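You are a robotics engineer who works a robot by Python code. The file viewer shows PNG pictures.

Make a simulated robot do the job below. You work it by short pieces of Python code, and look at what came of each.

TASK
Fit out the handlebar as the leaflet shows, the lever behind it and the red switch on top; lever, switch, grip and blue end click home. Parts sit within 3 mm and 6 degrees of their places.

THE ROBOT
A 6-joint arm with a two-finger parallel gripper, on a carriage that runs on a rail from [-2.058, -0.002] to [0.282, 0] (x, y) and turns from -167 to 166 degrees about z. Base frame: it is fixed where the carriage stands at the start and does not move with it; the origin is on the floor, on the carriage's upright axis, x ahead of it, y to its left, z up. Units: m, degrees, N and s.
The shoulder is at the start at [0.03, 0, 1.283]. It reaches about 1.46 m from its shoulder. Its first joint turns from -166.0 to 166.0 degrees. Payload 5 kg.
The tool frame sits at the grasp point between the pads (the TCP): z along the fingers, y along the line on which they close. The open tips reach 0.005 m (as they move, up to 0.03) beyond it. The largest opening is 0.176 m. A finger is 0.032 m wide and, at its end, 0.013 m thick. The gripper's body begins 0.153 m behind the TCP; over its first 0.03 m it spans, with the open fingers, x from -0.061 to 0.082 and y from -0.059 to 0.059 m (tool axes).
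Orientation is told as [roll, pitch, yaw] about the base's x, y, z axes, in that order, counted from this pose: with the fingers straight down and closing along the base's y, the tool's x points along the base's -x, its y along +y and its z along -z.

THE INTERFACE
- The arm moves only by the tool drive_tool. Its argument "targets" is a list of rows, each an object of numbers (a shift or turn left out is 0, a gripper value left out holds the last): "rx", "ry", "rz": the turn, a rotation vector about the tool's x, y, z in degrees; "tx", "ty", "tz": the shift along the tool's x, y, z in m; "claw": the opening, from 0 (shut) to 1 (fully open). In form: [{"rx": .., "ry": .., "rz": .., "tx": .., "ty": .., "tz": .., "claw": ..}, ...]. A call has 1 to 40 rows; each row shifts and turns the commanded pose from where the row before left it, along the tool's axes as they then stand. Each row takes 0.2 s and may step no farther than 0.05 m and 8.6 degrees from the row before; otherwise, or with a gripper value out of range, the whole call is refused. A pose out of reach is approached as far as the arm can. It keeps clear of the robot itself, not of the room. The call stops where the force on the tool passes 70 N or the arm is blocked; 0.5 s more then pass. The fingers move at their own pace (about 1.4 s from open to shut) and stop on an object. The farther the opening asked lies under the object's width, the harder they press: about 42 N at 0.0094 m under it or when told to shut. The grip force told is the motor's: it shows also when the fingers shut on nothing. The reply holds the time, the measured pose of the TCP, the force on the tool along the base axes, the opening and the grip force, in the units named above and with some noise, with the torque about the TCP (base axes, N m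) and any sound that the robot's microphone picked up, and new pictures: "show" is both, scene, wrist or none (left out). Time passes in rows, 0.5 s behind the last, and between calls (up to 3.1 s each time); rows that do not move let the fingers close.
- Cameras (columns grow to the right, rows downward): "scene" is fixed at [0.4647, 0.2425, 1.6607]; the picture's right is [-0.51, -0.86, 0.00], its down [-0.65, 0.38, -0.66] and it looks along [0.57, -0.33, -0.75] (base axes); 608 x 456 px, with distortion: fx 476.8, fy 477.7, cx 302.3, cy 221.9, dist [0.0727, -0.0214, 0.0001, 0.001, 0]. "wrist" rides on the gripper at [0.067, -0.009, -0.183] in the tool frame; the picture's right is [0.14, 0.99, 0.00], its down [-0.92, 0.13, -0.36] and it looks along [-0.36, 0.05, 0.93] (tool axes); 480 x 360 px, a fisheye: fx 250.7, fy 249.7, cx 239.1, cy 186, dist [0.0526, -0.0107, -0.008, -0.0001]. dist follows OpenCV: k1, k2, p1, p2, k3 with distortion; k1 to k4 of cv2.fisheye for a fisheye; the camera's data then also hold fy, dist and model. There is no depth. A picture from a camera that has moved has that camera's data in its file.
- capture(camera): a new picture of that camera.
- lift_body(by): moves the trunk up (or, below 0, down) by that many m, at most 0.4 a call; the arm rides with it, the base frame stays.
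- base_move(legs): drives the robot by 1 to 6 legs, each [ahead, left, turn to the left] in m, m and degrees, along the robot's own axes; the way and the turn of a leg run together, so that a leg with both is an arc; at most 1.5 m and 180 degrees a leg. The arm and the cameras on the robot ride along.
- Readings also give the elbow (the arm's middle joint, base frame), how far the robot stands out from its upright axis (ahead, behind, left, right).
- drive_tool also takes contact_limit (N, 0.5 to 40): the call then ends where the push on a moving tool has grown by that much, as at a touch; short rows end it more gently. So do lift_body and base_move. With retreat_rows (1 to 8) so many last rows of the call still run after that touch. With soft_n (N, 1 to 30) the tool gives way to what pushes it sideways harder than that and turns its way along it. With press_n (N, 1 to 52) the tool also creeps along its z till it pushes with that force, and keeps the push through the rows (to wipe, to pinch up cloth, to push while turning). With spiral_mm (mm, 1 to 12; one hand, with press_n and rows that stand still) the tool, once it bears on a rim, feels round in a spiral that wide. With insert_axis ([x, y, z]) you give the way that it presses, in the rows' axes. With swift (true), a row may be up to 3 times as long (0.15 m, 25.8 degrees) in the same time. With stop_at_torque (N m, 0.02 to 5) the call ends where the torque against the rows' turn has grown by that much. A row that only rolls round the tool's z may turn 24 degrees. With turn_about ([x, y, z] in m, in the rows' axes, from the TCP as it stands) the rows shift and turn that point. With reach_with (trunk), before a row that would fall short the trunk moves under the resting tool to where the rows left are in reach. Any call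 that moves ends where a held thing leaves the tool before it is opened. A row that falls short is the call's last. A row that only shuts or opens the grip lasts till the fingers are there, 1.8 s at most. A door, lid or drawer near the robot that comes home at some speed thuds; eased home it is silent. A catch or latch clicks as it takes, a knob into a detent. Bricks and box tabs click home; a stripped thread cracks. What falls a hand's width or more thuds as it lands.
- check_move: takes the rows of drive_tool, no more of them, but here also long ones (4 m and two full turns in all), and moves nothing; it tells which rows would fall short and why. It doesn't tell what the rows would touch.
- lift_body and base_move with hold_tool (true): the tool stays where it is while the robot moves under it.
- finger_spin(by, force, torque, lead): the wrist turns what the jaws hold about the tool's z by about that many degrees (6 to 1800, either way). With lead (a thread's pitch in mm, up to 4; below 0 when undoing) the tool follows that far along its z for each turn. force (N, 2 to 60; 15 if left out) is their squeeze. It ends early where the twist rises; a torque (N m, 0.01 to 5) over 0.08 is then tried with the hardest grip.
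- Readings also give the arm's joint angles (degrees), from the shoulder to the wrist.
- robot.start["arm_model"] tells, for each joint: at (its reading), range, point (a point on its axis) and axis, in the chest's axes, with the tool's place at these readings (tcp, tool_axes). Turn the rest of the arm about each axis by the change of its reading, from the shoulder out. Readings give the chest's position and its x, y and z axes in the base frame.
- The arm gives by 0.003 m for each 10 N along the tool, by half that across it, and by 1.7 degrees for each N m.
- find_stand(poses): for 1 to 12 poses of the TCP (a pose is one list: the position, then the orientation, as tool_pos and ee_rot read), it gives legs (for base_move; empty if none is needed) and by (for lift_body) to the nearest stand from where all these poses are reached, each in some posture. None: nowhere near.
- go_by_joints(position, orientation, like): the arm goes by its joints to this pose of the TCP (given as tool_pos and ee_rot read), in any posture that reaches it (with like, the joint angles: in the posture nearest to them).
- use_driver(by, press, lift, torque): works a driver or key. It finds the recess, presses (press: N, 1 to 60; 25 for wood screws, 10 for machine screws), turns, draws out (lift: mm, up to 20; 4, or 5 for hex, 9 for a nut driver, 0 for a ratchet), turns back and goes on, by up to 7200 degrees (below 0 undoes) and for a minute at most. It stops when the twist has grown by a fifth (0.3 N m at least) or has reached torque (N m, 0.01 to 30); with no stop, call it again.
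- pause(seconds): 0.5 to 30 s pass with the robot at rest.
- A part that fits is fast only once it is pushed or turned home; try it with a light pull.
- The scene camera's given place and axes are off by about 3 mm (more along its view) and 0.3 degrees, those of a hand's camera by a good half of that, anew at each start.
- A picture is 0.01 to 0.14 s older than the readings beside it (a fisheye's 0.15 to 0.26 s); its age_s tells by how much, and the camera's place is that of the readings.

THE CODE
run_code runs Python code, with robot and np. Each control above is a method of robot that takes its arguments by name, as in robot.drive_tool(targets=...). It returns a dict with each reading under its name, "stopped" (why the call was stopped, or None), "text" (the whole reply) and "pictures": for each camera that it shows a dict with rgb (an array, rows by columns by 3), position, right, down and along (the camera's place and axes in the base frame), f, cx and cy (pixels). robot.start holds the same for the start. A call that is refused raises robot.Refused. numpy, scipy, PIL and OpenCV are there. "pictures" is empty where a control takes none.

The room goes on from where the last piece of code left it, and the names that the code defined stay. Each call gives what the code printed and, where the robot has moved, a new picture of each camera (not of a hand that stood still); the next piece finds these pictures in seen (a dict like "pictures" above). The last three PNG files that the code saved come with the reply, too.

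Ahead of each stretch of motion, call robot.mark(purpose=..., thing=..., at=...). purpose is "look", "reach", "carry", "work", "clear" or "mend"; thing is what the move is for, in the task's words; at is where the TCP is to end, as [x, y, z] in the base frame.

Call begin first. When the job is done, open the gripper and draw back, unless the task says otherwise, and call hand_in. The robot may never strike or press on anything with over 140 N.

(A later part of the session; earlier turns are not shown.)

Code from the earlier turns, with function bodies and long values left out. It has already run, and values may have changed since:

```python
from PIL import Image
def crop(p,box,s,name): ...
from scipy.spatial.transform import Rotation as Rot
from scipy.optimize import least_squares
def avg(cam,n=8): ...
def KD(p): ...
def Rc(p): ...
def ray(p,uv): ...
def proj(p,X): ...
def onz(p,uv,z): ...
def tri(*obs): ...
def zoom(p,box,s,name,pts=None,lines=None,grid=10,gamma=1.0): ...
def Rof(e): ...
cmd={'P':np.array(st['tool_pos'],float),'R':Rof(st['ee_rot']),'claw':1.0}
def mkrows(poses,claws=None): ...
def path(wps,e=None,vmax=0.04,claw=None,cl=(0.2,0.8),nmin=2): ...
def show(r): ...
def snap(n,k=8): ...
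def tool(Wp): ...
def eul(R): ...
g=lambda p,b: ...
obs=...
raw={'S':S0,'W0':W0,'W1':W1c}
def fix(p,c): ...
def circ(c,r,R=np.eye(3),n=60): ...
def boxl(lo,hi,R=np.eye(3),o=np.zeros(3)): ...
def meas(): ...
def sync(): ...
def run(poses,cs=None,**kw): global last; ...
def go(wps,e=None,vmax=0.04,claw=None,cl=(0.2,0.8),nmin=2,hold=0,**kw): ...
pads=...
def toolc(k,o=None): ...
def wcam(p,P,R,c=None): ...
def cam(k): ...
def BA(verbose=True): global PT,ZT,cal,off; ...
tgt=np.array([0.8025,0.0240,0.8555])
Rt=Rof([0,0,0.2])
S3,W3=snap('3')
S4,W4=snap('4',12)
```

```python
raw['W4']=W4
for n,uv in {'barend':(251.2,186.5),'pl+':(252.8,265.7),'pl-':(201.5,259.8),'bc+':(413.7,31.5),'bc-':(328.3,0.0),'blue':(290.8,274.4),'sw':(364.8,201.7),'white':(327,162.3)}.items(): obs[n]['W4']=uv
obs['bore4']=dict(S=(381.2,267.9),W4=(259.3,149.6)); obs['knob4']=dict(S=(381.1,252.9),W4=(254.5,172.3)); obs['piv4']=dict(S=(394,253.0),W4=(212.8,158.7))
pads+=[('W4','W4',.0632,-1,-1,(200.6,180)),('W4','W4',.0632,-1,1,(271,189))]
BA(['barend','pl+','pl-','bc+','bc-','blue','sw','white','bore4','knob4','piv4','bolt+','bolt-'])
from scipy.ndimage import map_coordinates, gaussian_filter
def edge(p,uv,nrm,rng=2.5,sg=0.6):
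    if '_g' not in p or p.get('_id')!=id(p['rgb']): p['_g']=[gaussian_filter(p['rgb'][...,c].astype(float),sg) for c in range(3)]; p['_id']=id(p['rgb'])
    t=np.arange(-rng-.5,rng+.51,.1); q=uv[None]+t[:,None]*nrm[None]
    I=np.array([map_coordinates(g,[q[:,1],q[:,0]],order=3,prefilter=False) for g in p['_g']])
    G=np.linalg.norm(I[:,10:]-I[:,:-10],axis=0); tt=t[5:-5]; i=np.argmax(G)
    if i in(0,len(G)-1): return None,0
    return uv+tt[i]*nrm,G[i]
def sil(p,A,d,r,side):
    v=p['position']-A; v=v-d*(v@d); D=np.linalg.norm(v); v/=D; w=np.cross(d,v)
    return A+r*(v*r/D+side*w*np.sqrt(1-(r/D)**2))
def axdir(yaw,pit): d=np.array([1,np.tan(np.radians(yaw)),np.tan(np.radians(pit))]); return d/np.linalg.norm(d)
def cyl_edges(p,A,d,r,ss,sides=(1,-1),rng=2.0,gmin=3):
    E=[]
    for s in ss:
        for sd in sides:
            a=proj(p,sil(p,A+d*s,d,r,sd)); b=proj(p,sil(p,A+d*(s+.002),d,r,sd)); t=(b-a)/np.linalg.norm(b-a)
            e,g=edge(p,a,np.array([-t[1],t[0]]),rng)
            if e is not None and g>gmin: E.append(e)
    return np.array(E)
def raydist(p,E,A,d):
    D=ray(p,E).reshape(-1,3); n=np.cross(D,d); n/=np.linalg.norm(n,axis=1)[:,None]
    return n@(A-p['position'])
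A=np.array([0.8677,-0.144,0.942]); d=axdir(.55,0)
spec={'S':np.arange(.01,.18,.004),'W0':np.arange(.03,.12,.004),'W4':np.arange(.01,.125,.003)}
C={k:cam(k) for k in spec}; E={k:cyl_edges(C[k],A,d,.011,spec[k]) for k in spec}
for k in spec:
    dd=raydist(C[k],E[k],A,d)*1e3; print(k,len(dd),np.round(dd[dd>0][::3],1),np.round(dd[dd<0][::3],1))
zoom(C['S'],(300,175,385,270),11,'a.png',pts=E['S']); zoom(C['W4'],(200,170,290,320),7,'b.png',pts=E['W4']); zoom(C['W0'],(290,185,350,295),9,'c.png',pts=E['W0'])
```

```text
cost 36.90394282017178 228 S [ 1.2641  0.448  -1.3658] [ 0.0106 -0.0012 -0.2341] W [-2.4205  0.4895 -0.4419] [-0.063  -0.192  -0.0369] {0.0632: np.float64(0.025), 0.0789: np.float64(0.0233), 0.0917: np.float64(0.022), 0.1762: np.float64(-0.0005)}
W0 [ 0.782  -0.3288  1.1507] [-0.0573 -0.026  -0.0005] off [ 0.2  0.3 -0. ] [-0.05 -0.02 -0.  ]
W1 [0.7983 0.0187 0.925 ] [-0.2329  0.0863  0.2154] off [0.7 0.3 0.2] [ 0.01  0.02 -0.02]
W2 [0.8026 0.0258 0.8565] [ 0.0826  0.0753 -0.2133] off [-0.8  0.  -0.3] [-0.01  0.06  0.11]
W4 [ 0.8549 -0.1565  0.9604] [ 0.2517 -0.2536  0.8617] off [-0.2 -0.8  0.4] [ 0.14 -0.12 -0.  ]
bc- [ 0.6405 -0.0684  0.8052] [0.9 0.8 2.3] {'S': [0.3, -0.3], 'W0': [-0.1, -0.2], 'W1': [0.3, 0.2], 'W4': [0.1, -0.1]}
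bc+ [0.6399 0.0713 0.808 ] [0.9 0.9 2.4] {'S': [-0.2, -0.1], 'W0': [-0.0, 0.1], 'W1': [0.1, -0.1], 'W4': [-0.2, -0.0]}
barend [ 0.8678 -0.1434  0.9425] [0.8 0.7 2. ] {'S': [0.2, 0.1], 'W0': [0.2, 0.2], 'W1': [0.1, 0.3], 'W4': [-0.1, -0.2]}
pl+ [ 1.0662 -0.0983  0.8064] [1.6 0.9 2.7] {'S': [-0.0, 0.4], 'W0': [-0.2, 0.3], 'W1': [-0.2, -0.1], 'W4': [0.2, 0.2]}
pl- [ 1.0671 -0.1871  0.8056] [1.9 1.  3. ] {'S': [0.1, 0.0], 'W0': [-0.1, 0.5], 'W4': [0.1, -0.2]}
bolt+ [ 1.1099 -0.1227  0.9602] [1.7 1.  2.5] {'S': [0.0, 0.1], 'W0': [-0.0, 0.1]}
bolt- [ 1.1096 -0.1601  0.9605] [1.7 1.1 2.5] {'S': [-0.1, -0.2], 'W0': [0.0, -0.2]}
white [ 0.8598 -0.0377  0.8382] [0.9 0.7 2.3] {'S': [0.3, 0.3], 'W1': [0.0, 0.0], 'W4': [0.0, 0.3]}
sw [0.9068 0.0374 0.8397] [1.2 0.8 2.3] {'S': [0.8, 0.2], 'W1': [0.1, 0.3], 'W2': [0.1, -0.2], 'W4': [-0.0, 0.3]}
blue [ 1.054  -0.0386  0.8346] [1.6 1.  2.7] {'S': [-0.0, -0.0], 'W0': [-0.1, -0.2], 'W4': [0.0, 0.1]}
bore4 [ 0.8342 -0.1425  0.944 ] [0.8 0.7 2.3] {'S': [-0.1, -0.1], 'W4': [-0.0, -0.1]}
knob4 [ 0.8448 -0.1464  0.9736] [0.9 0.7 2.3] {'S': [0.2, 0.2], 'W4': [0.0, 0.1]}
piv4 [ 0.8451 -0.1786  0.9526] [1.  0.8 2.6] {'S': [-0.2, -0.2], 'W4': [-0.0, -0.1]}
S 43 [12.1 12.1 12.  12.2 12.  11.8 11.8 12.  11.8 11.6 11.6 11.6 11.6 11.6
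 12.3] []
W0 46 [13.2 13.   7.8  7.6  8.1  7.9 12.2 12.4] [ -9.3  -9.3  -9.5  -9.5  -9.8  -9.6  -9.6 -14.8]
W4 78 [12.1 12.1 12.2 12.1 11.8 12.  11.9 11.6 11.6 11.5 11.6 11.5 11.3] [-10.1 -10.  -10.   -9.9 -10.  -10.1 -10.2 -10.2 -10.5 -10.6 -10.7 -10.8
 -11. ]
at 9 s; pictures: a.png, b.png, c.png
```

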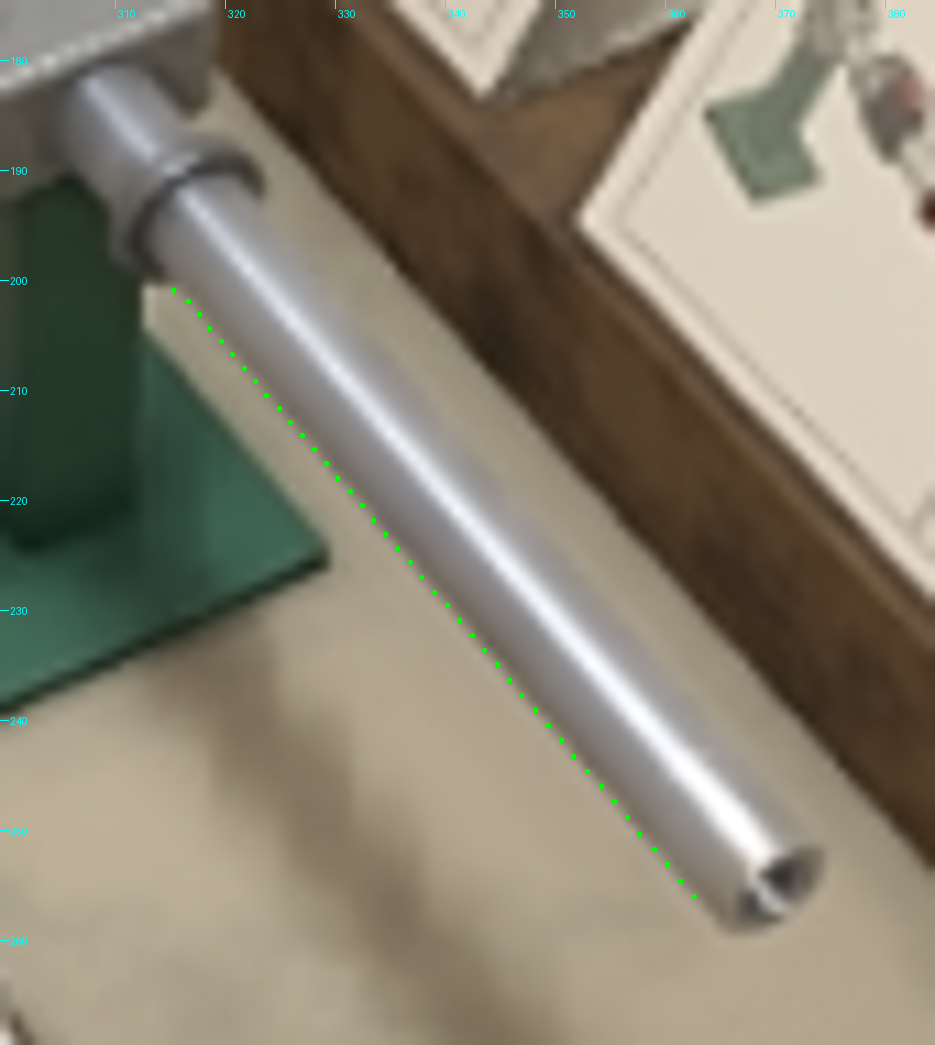

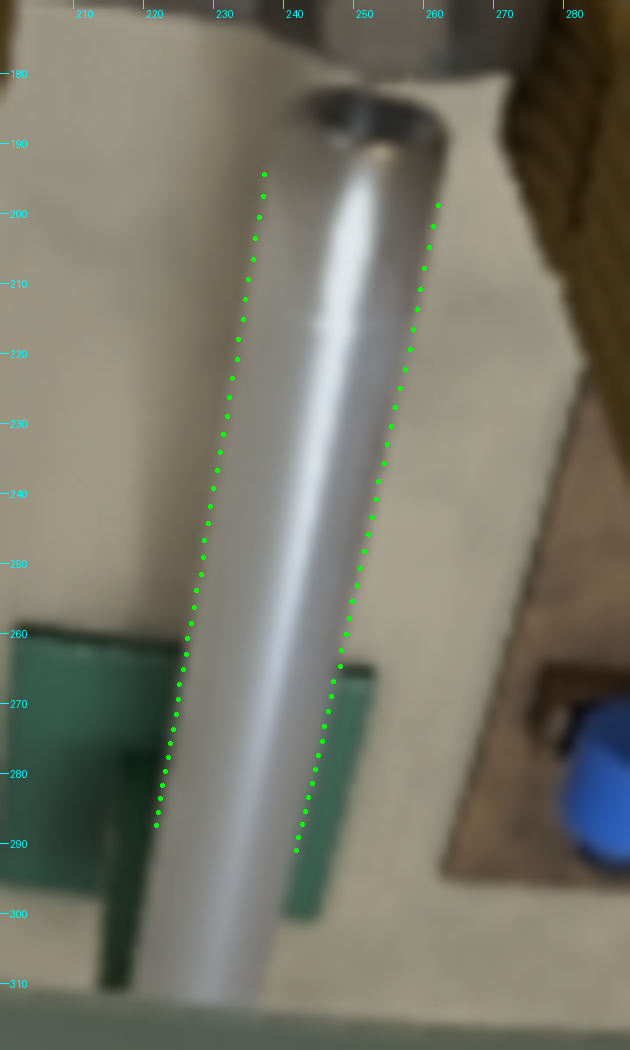

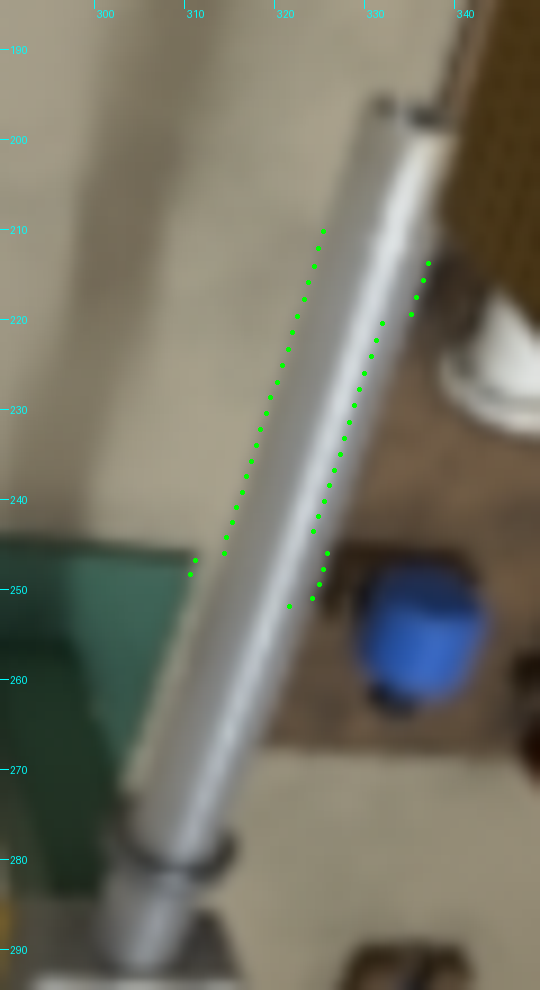

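```python
def Ryp(yaw,pit,roll=0): return Rot.from_euler('xyz',[roll,-pit,yaw],degrees=True).as_matrix()
def circ_edges(p,c,r,R,angs,rng=1.5,gmin=3):
    E=[]
    for a in np.radians(angs):
        f=lambda t:proj(p,c+R@np.array([0,r*np.cos(t),r*np.sin(t)]))
        u=f(a); t=f(a+.01)-u; t/=np.linalg.norm(t); e,g=edge(p,u,np.array([-t[1],t[0]]),rng)
        if e is not None and g>gmin: E.append(e)
    return np.array(E)
def circ_res(p,E,c,r,R):
    K=proj(p,circ(c,r,R,181)); a=K[:-1]; b=K[1:]; out=[]
    for e in E:
        t=np.clip(((e-a)*(b-a)).sum(1)/((b-a)**2).sum(1),0,1); q=a+t[:,None]*(b-a); dd=np.linalg.norm(q-e,axis=1); i=np.argmin(dd)
        v=b[i]-a[i]; w=e-a[i]; out.append(dd[i]*np.sign(v[0]*w[1]-v[1]*w[0]))
    return np.array(out)
S4c=fix(S4,cal); W4c=cam('W4')
c=PT['bore4'].copy(); R=Ryp(.6,0); rb,ro,wd=.012,.018,.02
for it in range(3):
    E1=circ_edges(S4c,c,rb,R,np.r_[-20:215:10],1.2); E2=circ_edges(S4c,c,ro,R,np.r_[-110:-5:10],1.2)
    E3=circ_edges(W4c,c,ro,R,np.r_[-130:-5:8],1.5); E4=circ_edges(W4c,c+R[:,0]*wd,ro,R,np.r_[50:90:8,118:160:8],1.5)
    def f(x):
        c=x[:3]; return np.r_[circ_res(S4c,E1,c,x[3],R)*1.5,circ_res(S4c,E2,c,x[4],R)*1.5,circ_res(W4c,E3,c,x[4],R),circ_res(W4c,E4,c+R[:,0]*x[5],x[4],R)]
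    s=least_squares(f,np.r_[c,rb,ro,wd],loss='soft_l1',f_scale=.3,x_scale=1e-3); c=s.x[:3]; rb,ro,wd=s.x[3:]; print(s.x,np.std(s.fun))
L=[circ(c,rb,R),circ(c,ro,R),circ(c+R[:,0]*wd,ro,R)]
zoom(W4c,(225,130,295,200),14,'a.png',gamma=.8,pts=np.r_[E3,E4],lines=[proj(W4c,l) for l in L])
zoom(S4c,(360,240,410,285),22,'b.png',gamma=.7,pts=np.r_[E1,E2],lines=[proj(S4c,l) for l in L])
e=[edge(W4c,np.array([u,168.5+(u-202)*.123]),np.array([0,1.]))[0] for u in np.arange(205,234,2)]
X=np.array([onz(W4c,u,0.951) for u in e]); print('block yaw',-np.degrees(np.polyfit(X[:,1],X[:,0],1)[0]))
zoom(S4c,(430,270,480,320),12,'c.png')
```

```text
[ 0.8344 -0.1425  0.9437  0.0118  0.0173  0.0208] 0.45951748383742774
[ 0.8344 -0.1423  0.944   0.0117  0.0174  0.0206] 0.40830454505508007
[ 0.8344 -0.1422  0.9441  0.0115  0.0175  0.0205] 0.33917566737504173
block yaw 0.21662218809241263
at 9 s; pictures: a.png, b.png, c.png
```

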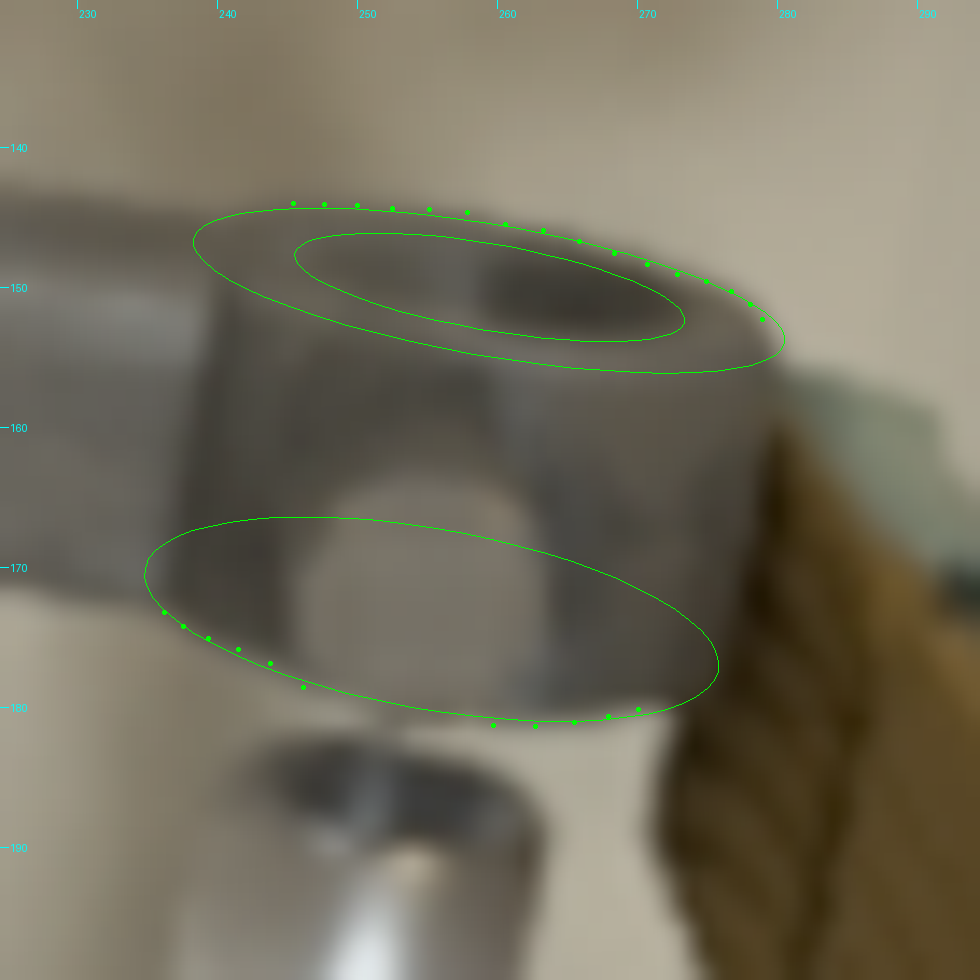

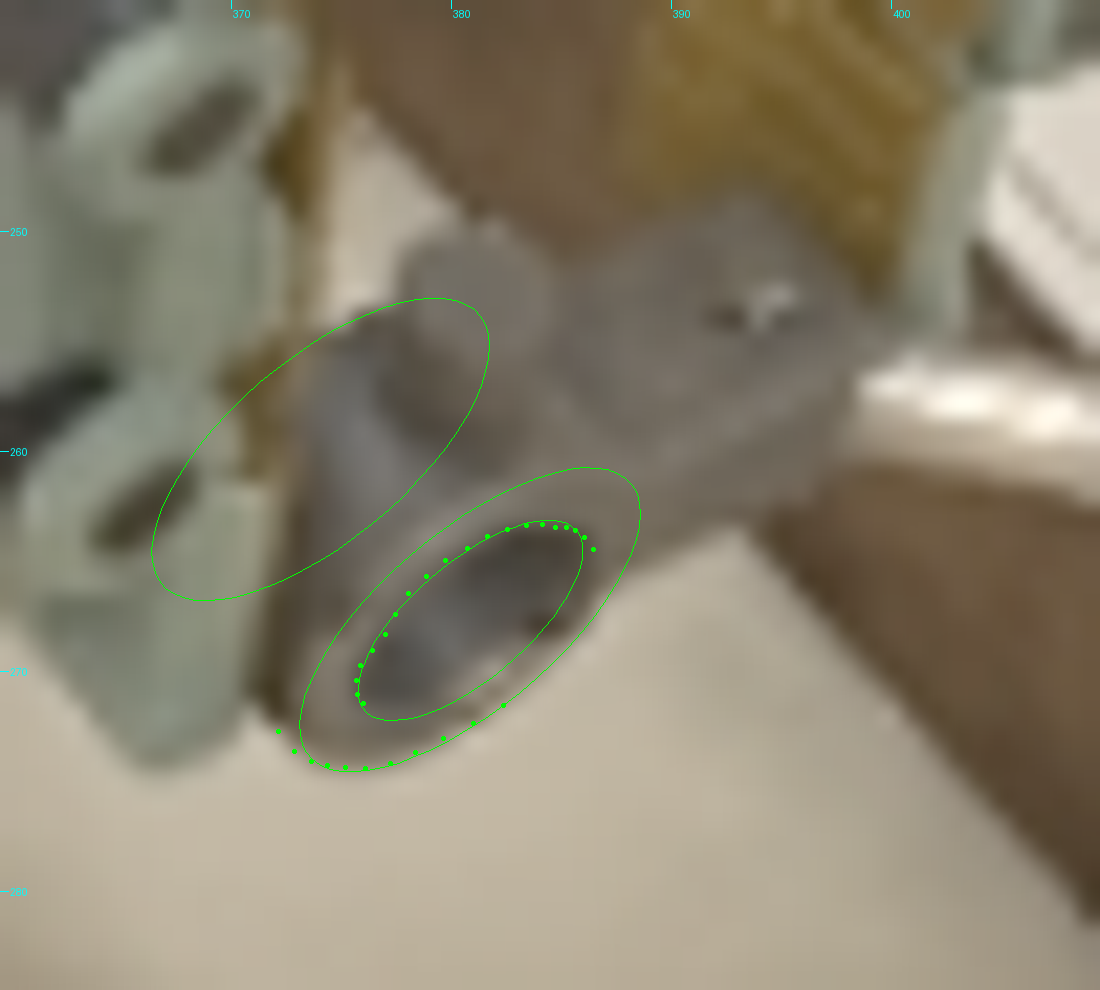

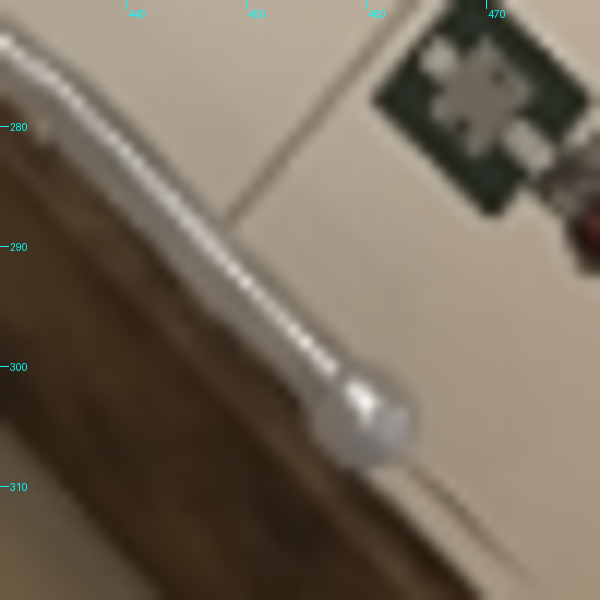

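```python
print('ball pred',proj(S4c,[0.705,-0.2135,0.944]))
cmd['P'],cmd['R']=toolc('W4')
P0=cmd['P'].copy(); Rk=cmd['R'].copy(); dbar=axdir(.3,0)
R1=Rot.from_euler('z',-0.25,degrees=True).as_matrix()@Rk
corr=np.array([0,-.0007,-.0013])
robot.mark(purpose='work',thing='lever',at=list(P0+corr+dbar*.04))
r=run([(P0+corr+dbar*s,R1) for s in(.004,.008,.012,.016,.020,.025,.03,.035,.04)],contact_limit=10)
```

```text
ball pred [460.3326 303.8595]
{'stopped': None, 'time': 11.6, 'tool_pos': [0.8955, -0.1571, 0.9596], 'ee_rot': [0.2, 0.0, 0.4], 'contact_force': [0.6, -0.2, -1.2], 'wrist_torque': [0.02, -0.01, -0.01], 'opening': 0.0632, 'grip_force': 41.2}
  meas [ 0.8959 -0.1551  0.96  ] [ 0.1818 -0.0103  0.3863] aim [ 0.8949 -0.157   0.9591] diff mm [1.04 1.82 0.92]
at 12 s; pictures: scene, wrist
```

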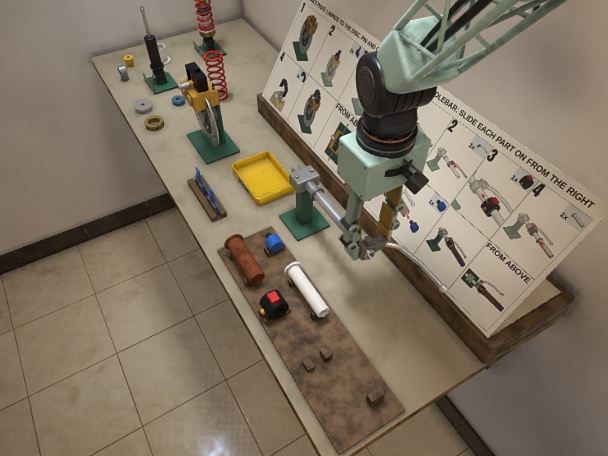

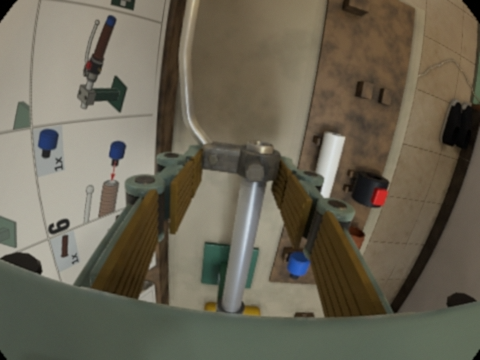

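```python
Sc=cam('S'); A=np.array([0.8678,-0.1429,0.9425]); R=Ryp(.3,0)
c=A+dbar*0.19; r=.015
for it in range(3):
    E1=circ_edges(Sc,c,r,R,np.r_[150:215:8,-10:30:8],2)
    s=least_squares(lambda x:circ_res(Sc,E1,A+dbar*x[0],x[1],R),[.19,r],x_scale=1e-3,loss='soft_l1',f_scale=.3); c=A+dbar*s.x[0]; r=s.x[1]; print(s.x,c)
zoom(Sc,(285,160,335,210),20,'a.png',lines=[proj(Sc,l) for l in[circ(c,r,R),circ(c,.0111,R)]],pts=E1)
W0c=cam('W0')
zoom(W0c,(285,265,325,312),20,'b.png',lines=[proj(W0c,l) for l in[circ(c,r,R),circ(c,.0111,R)]])
```

```text
[0.1904 0.0178] [ 1.0582 -0.1419  0.9425]
[0.1901 0.0182] [ 1.0579 -0.1419  0.9425]
[0.19   0.0183] [ 1.0578 -0.1419  0.9425]
at 12 s; pictures: a.png, b.png
```

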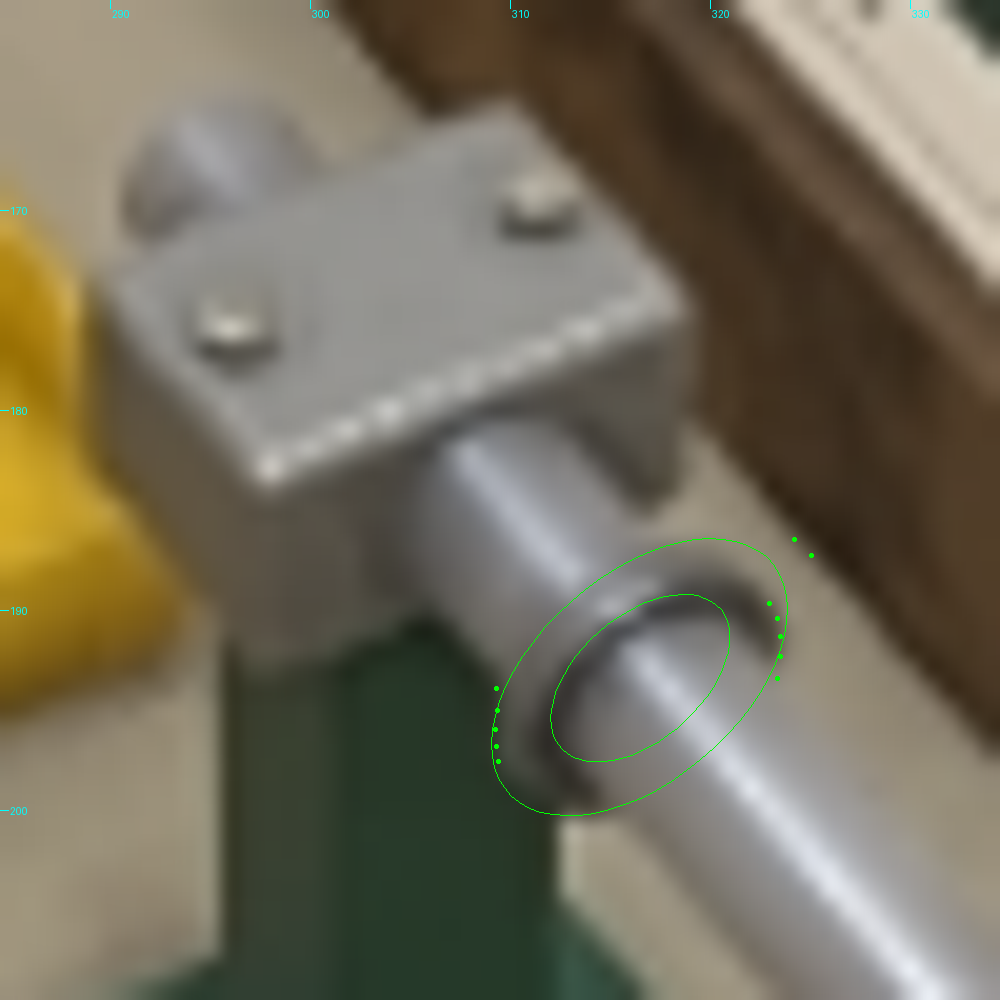

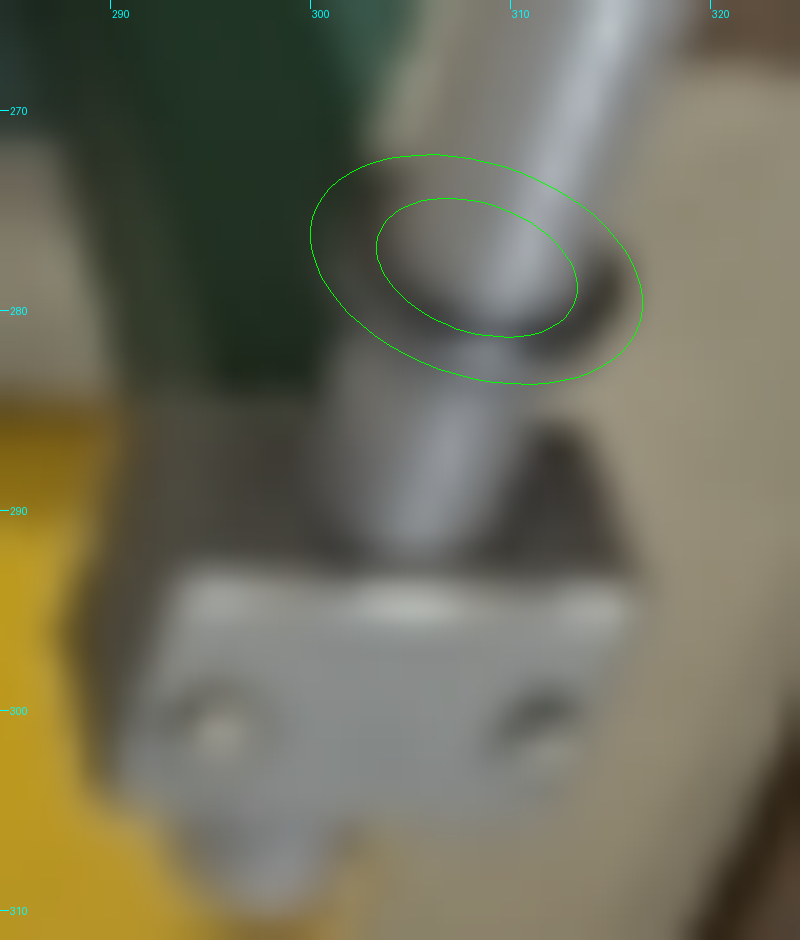

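```python
P0=cmd['P'].copy()
robot.mark(purpose='work',thing='lever',at=list(P0+dbar*(1.056-P0[0])))
r=go([P0+dbar*(1.034-P0[0])],vmax=0.022)
if not r['stopped'] and np.linalg.norm(r['contact_force'])<15:
    P1=cmd['P'].copy(); Rk=cmd['R'].copy()
    r=run([(P1+dbar*s,Rk) for s in np.r_[.005,.01,.014,np.arange(.016,.031,.002)]],contact_limit=30)
S5,W5=snap('5')
zoom(W5,(170,110,310,250),7,'a.png',gamma=.8)
```

```text
{'stopped': None, 'time': 13.8, 'tool_pos': [1.0328, -0.1556, 0.9594], 'ee_rot': [0.2, -0.1, 0.4], 'contact_force': [-0.9, -0.4, -1.6], 'wrist_torque': [0.01, -0.09, 0.02], 'opening': 0.0632, 'grip_force': 40.7}
  meas [ 1.0328 -0.1554  0.9595] [ 0.1852 -0.0442  0.35  ] aim [ 1.034  -0.1562  0.9591] diff mm [-1.24  0.87  0.36]
{'stopped': "stopped in row 11: the force on the tool changed by as much as was asked; the commanded pose now lies on the row's line, as far along as the tool got", 'time': 16.8, 'tool_pos': [1.0554, -0.1562, 0.9596], 'ee_rot': [0.0, 1.2, 0.5], 'contact_force': [-4.9, -0.9, 3.1], 'wrist_torque': [-0.03, 0.37, 0.03], 'opening': 0.0632, 'grip_force': 40.1}
  > heard: snap
  > stopped in row 11: the force on the tool changed by as much as was asked; the commanded pose now lies on the row's line, as far along as the tool got
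  meas [ 1.0538 -0.1568  0.9592] [-0.0625  1.1596  0.4521] aim [ 1.064  -0.1561  0.9591] diff mm [-10.21  -0.69   0.05]
at 17 s; pictures: scene, wrist, a.png
```

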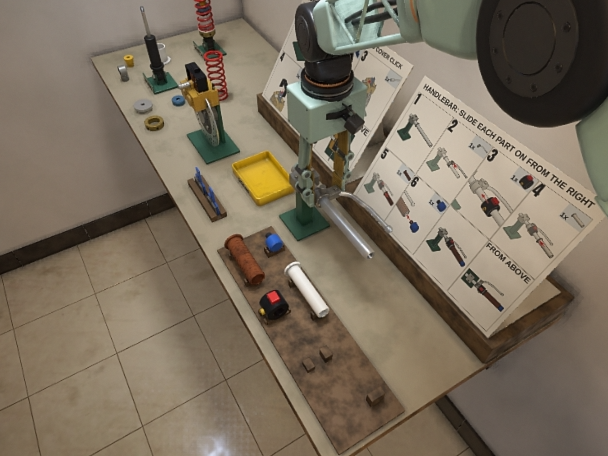

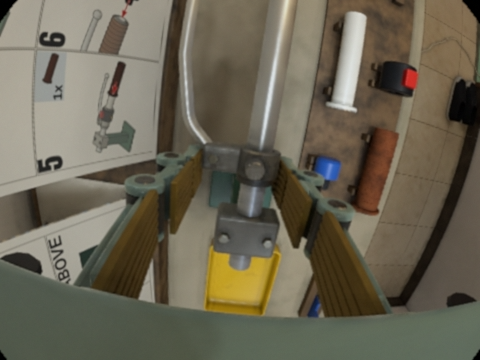

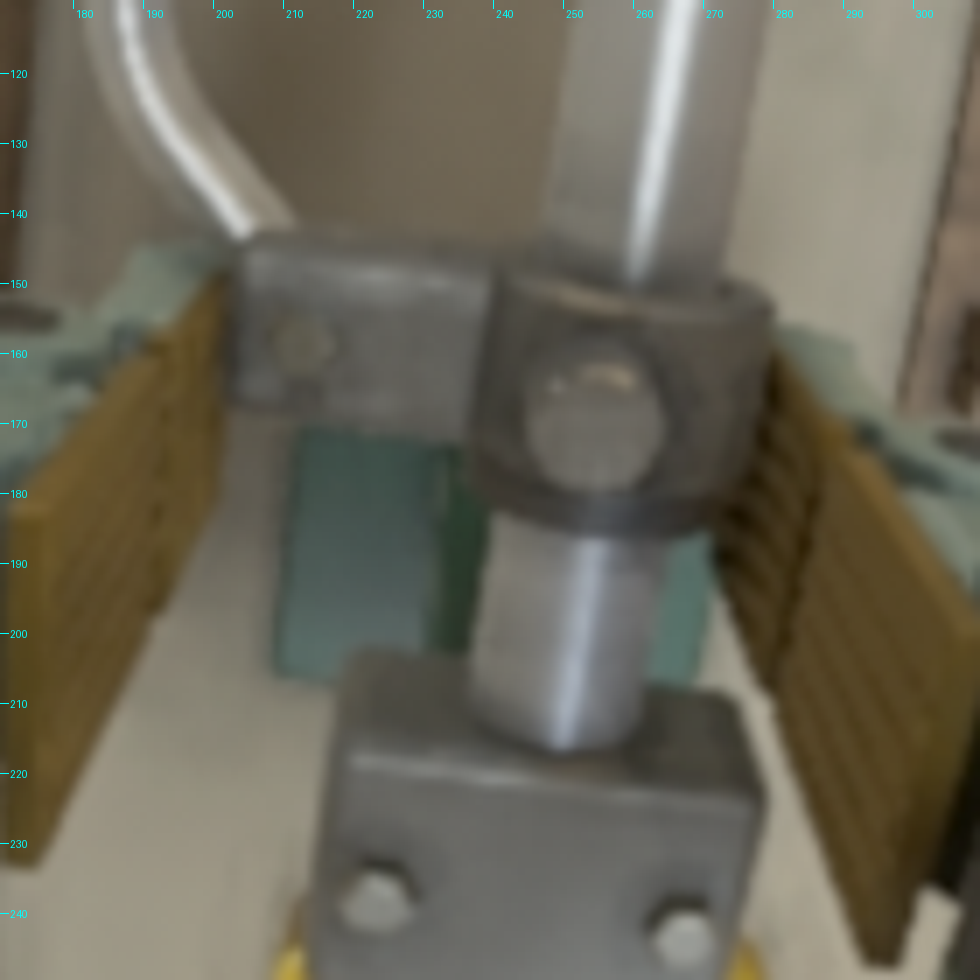

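```python
cmd['R']=Rk.copy(); cmd['P']=P1+dbar*(1.0548-P1[0])
Ph=cmd['P'].copy()
robot.mark(purpose='work',thing='lever',at=list(Ph-dbar*.002))
r=run([(Ph-dbar*s,Rk) for s in (.001,.002,.0025,.0025,.0025)])
S6,W6=snap('6')
zoom(W6,(170,110,310,250),7,'a.png',gamma=.8)
zoom(W6,(310,0,440,225),5,'b.png',gamma=.7)
```

```text
{'stopped': None, 'time': 17.8, 'tool_pos': [1.0551, -0.1562, 0.9597], 'ee_rot': [-0.1, 0.3, 0.4], 'contact_force': [4.0, -3.0, 2.5], 'wrist_torque': [0.01, 0.29, 0.02], 'opening': 0.0632, 'grip_force': 40.5}
  > mean force: [3.8, -2.4, 2.62]
  meas [ 1.0527 -0.1565  0.9598] [-0.1123  0.3471  0.3143] aim [ 1.0523 -0.1561  0.9591] diff mm [ 0.42 -0.33  0.66]
at 18 s; pictures: scene, wrist, a.png, b.png
```

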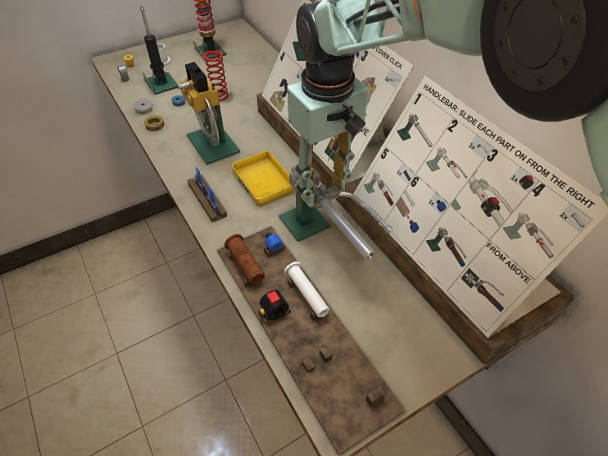

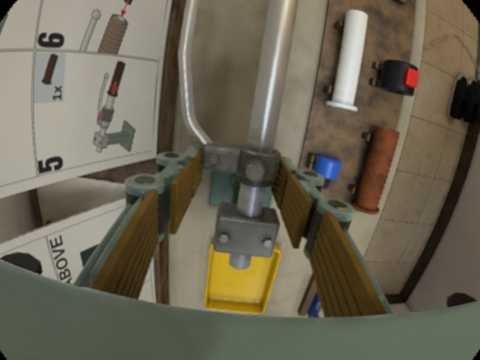

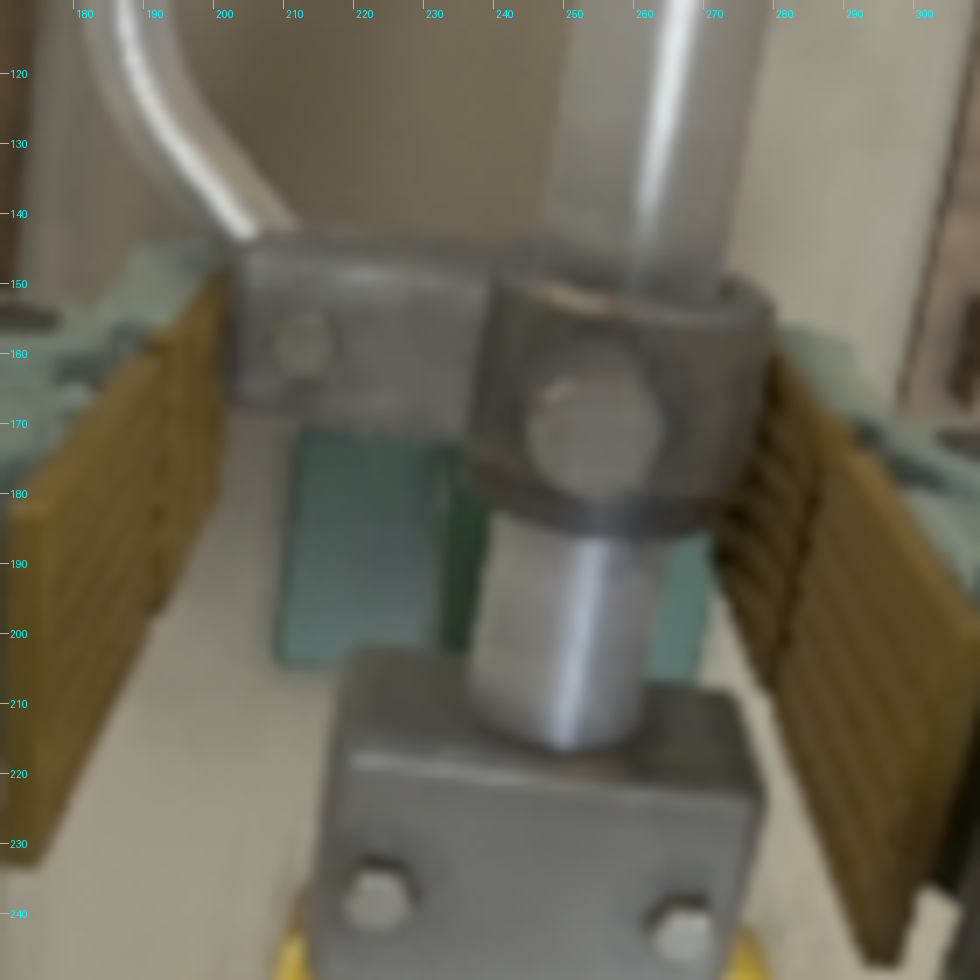

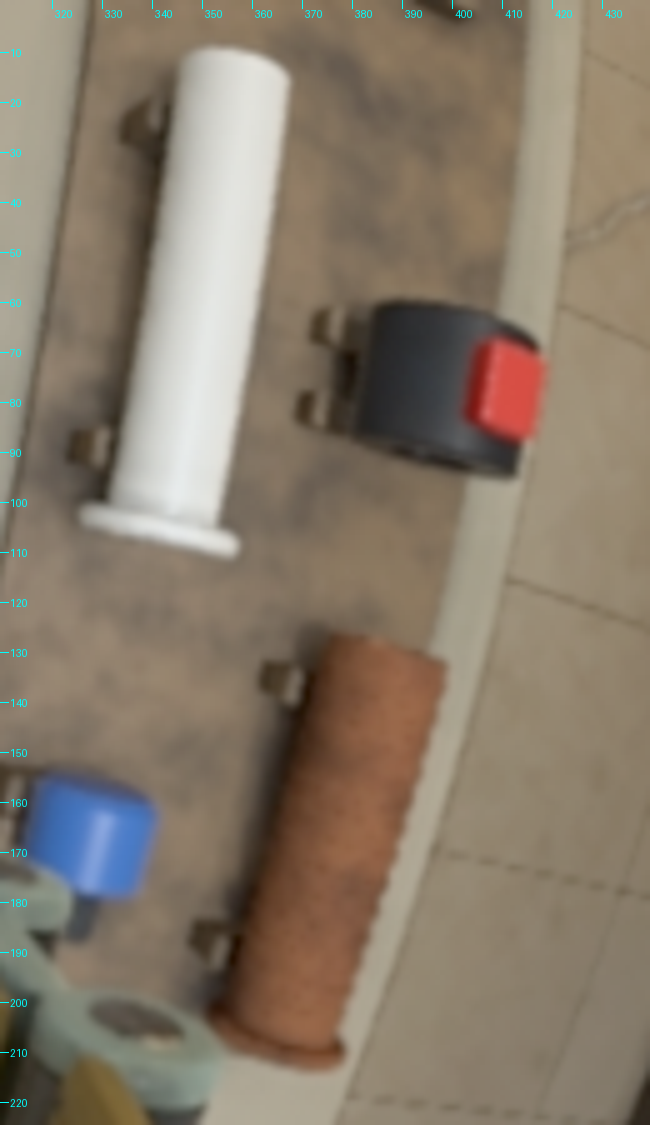

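```python
raw['W6']=W6
obs['bolt+']['W6']=(267.2,243.6); obs['bolt-']['W6']=(223.6,238.2)
for n,uv in dict(r1=(408.3,84.8),r2=(408.3,67.2),r3=(418.8,71.2),r4=(416,87.8)).items(): obs[n]['W6']=uv
obs['yel']=dict(S=(261.5,311),W1=(259.3,249.9),W2=(258.3,281.5))
BA(['yel','r1','r2','r3','r4','sw','bolt+','bolt-','barend','bore4'])
C={k:cam(k) for k in raw}
c=np.array([0.908,0.0374,0.838]); r_,ln=.025,.036; R=Ryp(0.3,0)
sp={'S':[(0,np.r_[-60:0:10,190:260:10]),(1,np.r_[20:50:10,120:180:10])],'W1':[(0,np.r_[-170:-10:10]),(1,np.r_[10:50:10,130:170:10])],'W2':[(0,np.r_[-170:-10:10]),(1,np.r_[10:50:10,130:170:10])],'W6':[(0,np.r_[110:190:10])]}
for it in range(3):
    EE=[(k,e,circ_edges(C[k],c+R[:,0]*ln*e,r_,R,a,1.5)) for k in sp for e,a in sp[k]]
    s=least_squares(lambda x:np.concatenate([circ_res(C[k],E,x[:3]+R[:,0]*x[4]*e,x[3],R) for k,e,E in EE if len(E)]),np.r_[c,r_,ln],x_scale=1e-3,loss='soft_l1',f_scale=.3)
    c=s.x[:3]; r_,ln=s.x[3:]; print(s.x,np.std(s.fun))
sw_c,sw_r,sw_l=c.copy(),r_,ln
L=[circ(c,r_,R),circ(c+R[:,0]*ln,r_,R),circ(c,.012,R)]
ims=[zoom(C[k],b,9,None,gamma=.6,lines=[proj(C[k],l) for l in L]) for k,b in[('S',(245,275,305,335)),('W1',(210,218,270,278)),('W2',(205,248,265,308)),('W6',(362,45,422,105))]]
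im=Image.new('RGB',(1080,1080))
for i,m in enumerate(ims): im.paste(m,(540*(i%2),540*(i//2)))
im.save('a.png')
print('cradle',tri((C['S'],(289.5,308.7)),(C['W2'],(212,255.5))),tri((C['S'],(266.5,320)),(C['W2'],(260,260.5))))
```

```text
cost 55.763627438943516 252 S [ 1.2551  0.426  -1.3405] [ 0.0103 -0.0072 -0.2473] W [-2.4434  0.5133 -0.4377] [-0.0623 -0.1861 -0.022 ] {0.0632: np.float64(0.025), 0.0789: np.float64(0.0233), 0.0917: np.float64(0.022), 0.1762: np.float64(-0.0005)}
W0 [ 0.782  -0.3289  1.1507] [-0.0588 -0.0346 -0.0018] off [0.2 0.2 0. ] [-0.05 -0.03 -0.  ]
W1 [0.7984 0.0186 0.9249] [-0.2619  0.098   0.2201] off [0.7 0.2 0.1] [-0.02  0.04 -0.02]
W2 [0.8027 0.0257 0.8565] [ 0.0787  0.0565 -0.2105] off [-0.8 -0.1 -0.3] [-0.02  0.04  0.11]
W4 [ 0.8549 -0.1566  0.9604] [ 0.2452 -0.2581  0.8626] off [-0.2 -0.9  0.4] [ 0.13 -0.13 -0.  ]
W6 [ 1.0527 -0.1561  0.9597] [-0.0702  0.3676  0.2831] off [-0.   0.4 -0. ] [ 0.04  0.02 -0.03]
barend [ 0.8679 -0.1435  0.9424] [0.7 0.6 1.9] {'S': [0.2, 0.1], 'W0': [0.2, 0.2], 'W1': [0.1, 0.2], 'W4': [-0.1, -0.2]}
bolt+ [ 1.1099 -0.1225  0.9605] [1.4 0.8 2.4] {'S': [-0.1, 0.1], 'W0': [0.2, 0.2], 'W6': [-0.1, -0.1]}
bolt- [ 1.1097 -0.1608  0.9604] [1.5 0.8 2.5] {'S': [0.1, -0.2], 'W0': [-0.2, -0.2], 'W6': [0.1, 0.0]}
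sw [0.9069 0.0373 0.8397] [1.1 0.7 2.3] {'S': [0.8, 0.2], 'W1': [0.1, 0.4], 'W2': [0.1, -0.2], 'W4': [-0.0, 0.3]}
r1 [0.9361 0.0281 0.8706] [1.1 0.7 2.1] {'S': [0.1, -0.8], 'W1': [0.2, -0.1], 'W2': [0.6, 0.3], 'W6': [-3.0, -0.5]}
r2 [0.9141 0.028  0.8704] [0.9 0.7 2. ] {'S': [0.4, 0.4], 'W1': [0.2, 0.3], 'W2': [0.0, 0.1], 'W6': [-0.2, -0.0]}
r3 [0.9136 0.0465 0.8701] [1.  0.7 2. ] {'S': [0.0, 0.4], 'W1': [-0.2, 0.1], 'W2': [-0.2, -0.2], 'W6': [0.4, 0.2]}
r4 [0.9353 0.0467 0.8707] [1.  0.7 2.1] {'S': [-0.2, -0.6], 'W1': [-0.2, -0.5], 'W2': [-0.1, -0.2], 'W6': [0.7, 0.2]}
bore4 [ 0.8342 -0.1426  0.9441] [0.8 0.7 2.3] {'S': [-0.1, -0.1], 'W4': [-0.0, -0.1]}
yel [0.9264 0.0642 0.8357] [1.5 0.8 2.6] {'S': [-0.1, -0.1], 'W1': [-0.1, -0.4], 'W2': [0.0, 0.2]}
[0.9061 0.0374 0.8396 0.0231 0.0369] 0.40422158724450885
[0.906  0.0374 0.8397 0.0231 0.037 ] 0.44479493379917384
[0.906  0.0374 0.8397 0.0231 0.037 ] 0.47602021731504773
cradle (array([0.9102, 0.0103, 0.8197]), [array([-0.1,  0.4]), array([-0.6,  0.6])]) (array([0.9088, 0.0629, 0.8226]), [array([-0. ,  0.9]), array([-0.8,  1.3])])
at 18 s; pictures: a.png
```

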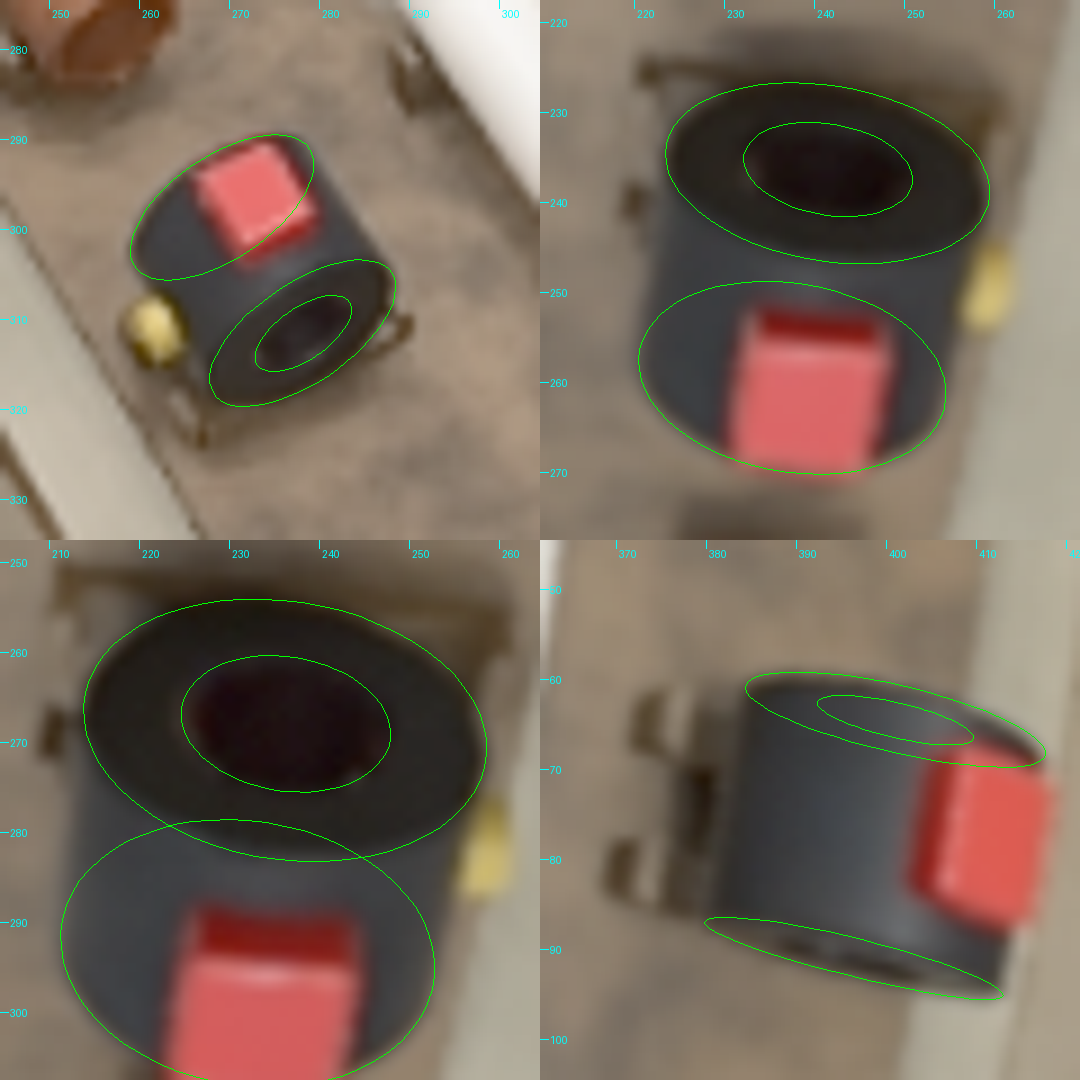

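```python
cmd['P']=cmd['P']-np.array([.0004,-.0001,-.0006]); cmd['R']=Rof(eul(cmd['R'])-np.array([.44,-.18,.16]))
Pl=cmd['P']+dbar*0.001
robot.mark(purpose='clear',thing='lever',at=list(Pl+[0,0,.05]))
r=run([(Pl,cmd['R']),(Pl,cmd['R'])],[0.43,0.43])
robot.mark(purpose='reach',thing='switch',at=[0.9005,0.0385,0.858])
r=go([Pl+[0,0,.04],[1.03,-0.125,1.035],[0.935,-0.005,1.0],[0.902,0.037,0.92],[0.9005,0.0385,0.858]],e=[0,0,0.3],vmax=0.04,hold=3)
S7,W7=snap('7')
zoom(W7,(170,110,310,250),7,'a.png',gamma=.6)
zoom(S7,(285,150,415,270),8,'b.png',gamma=.8)
```

```text
{'stopped': None, 'time': 19.6, 'tool_pos': [1.0526, -0.1565, 0.958], 'ee_rot': [0.1, -0.4, 0.3], 'contact_force': [0.5, -0.7, -0.1], 'wrist_torque': [-0.01, 0.0, 0.0], 'opening': 0.0762, 'grip_force': 0.1}
  meas [ 1.0535 -0.156   0.9584] [ 0.1517 -0.3282  0.3296] aim [ 1.0529 -0.156   0.9597] diff mm [ 0.57  0.04 -1.31]
{'stopped': None, 'time': 22.9, 'tool_pos': [0.8998, 0.0381, 0.8586], 'ee_rot': [0.2, -0.2, 0.3], 'contact_force': [-0.5, -0.2, 0.1], 'wrist_torque': [0.0, -0.01, 0.0], 'opening': 0.0763, 'grip_force': 0.0}
  > mean force: [-0.35, -0.11, -0.31]
  meas [0.9006 0.037  0.8571] [0.2942 0.0059 0.3031] aim [0.9005 0.0385 0.858 ] diff mm [ 0.11 -1.49 -0.86]
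at 23 s; pictures: scene, wrist, a.png, b.png
```

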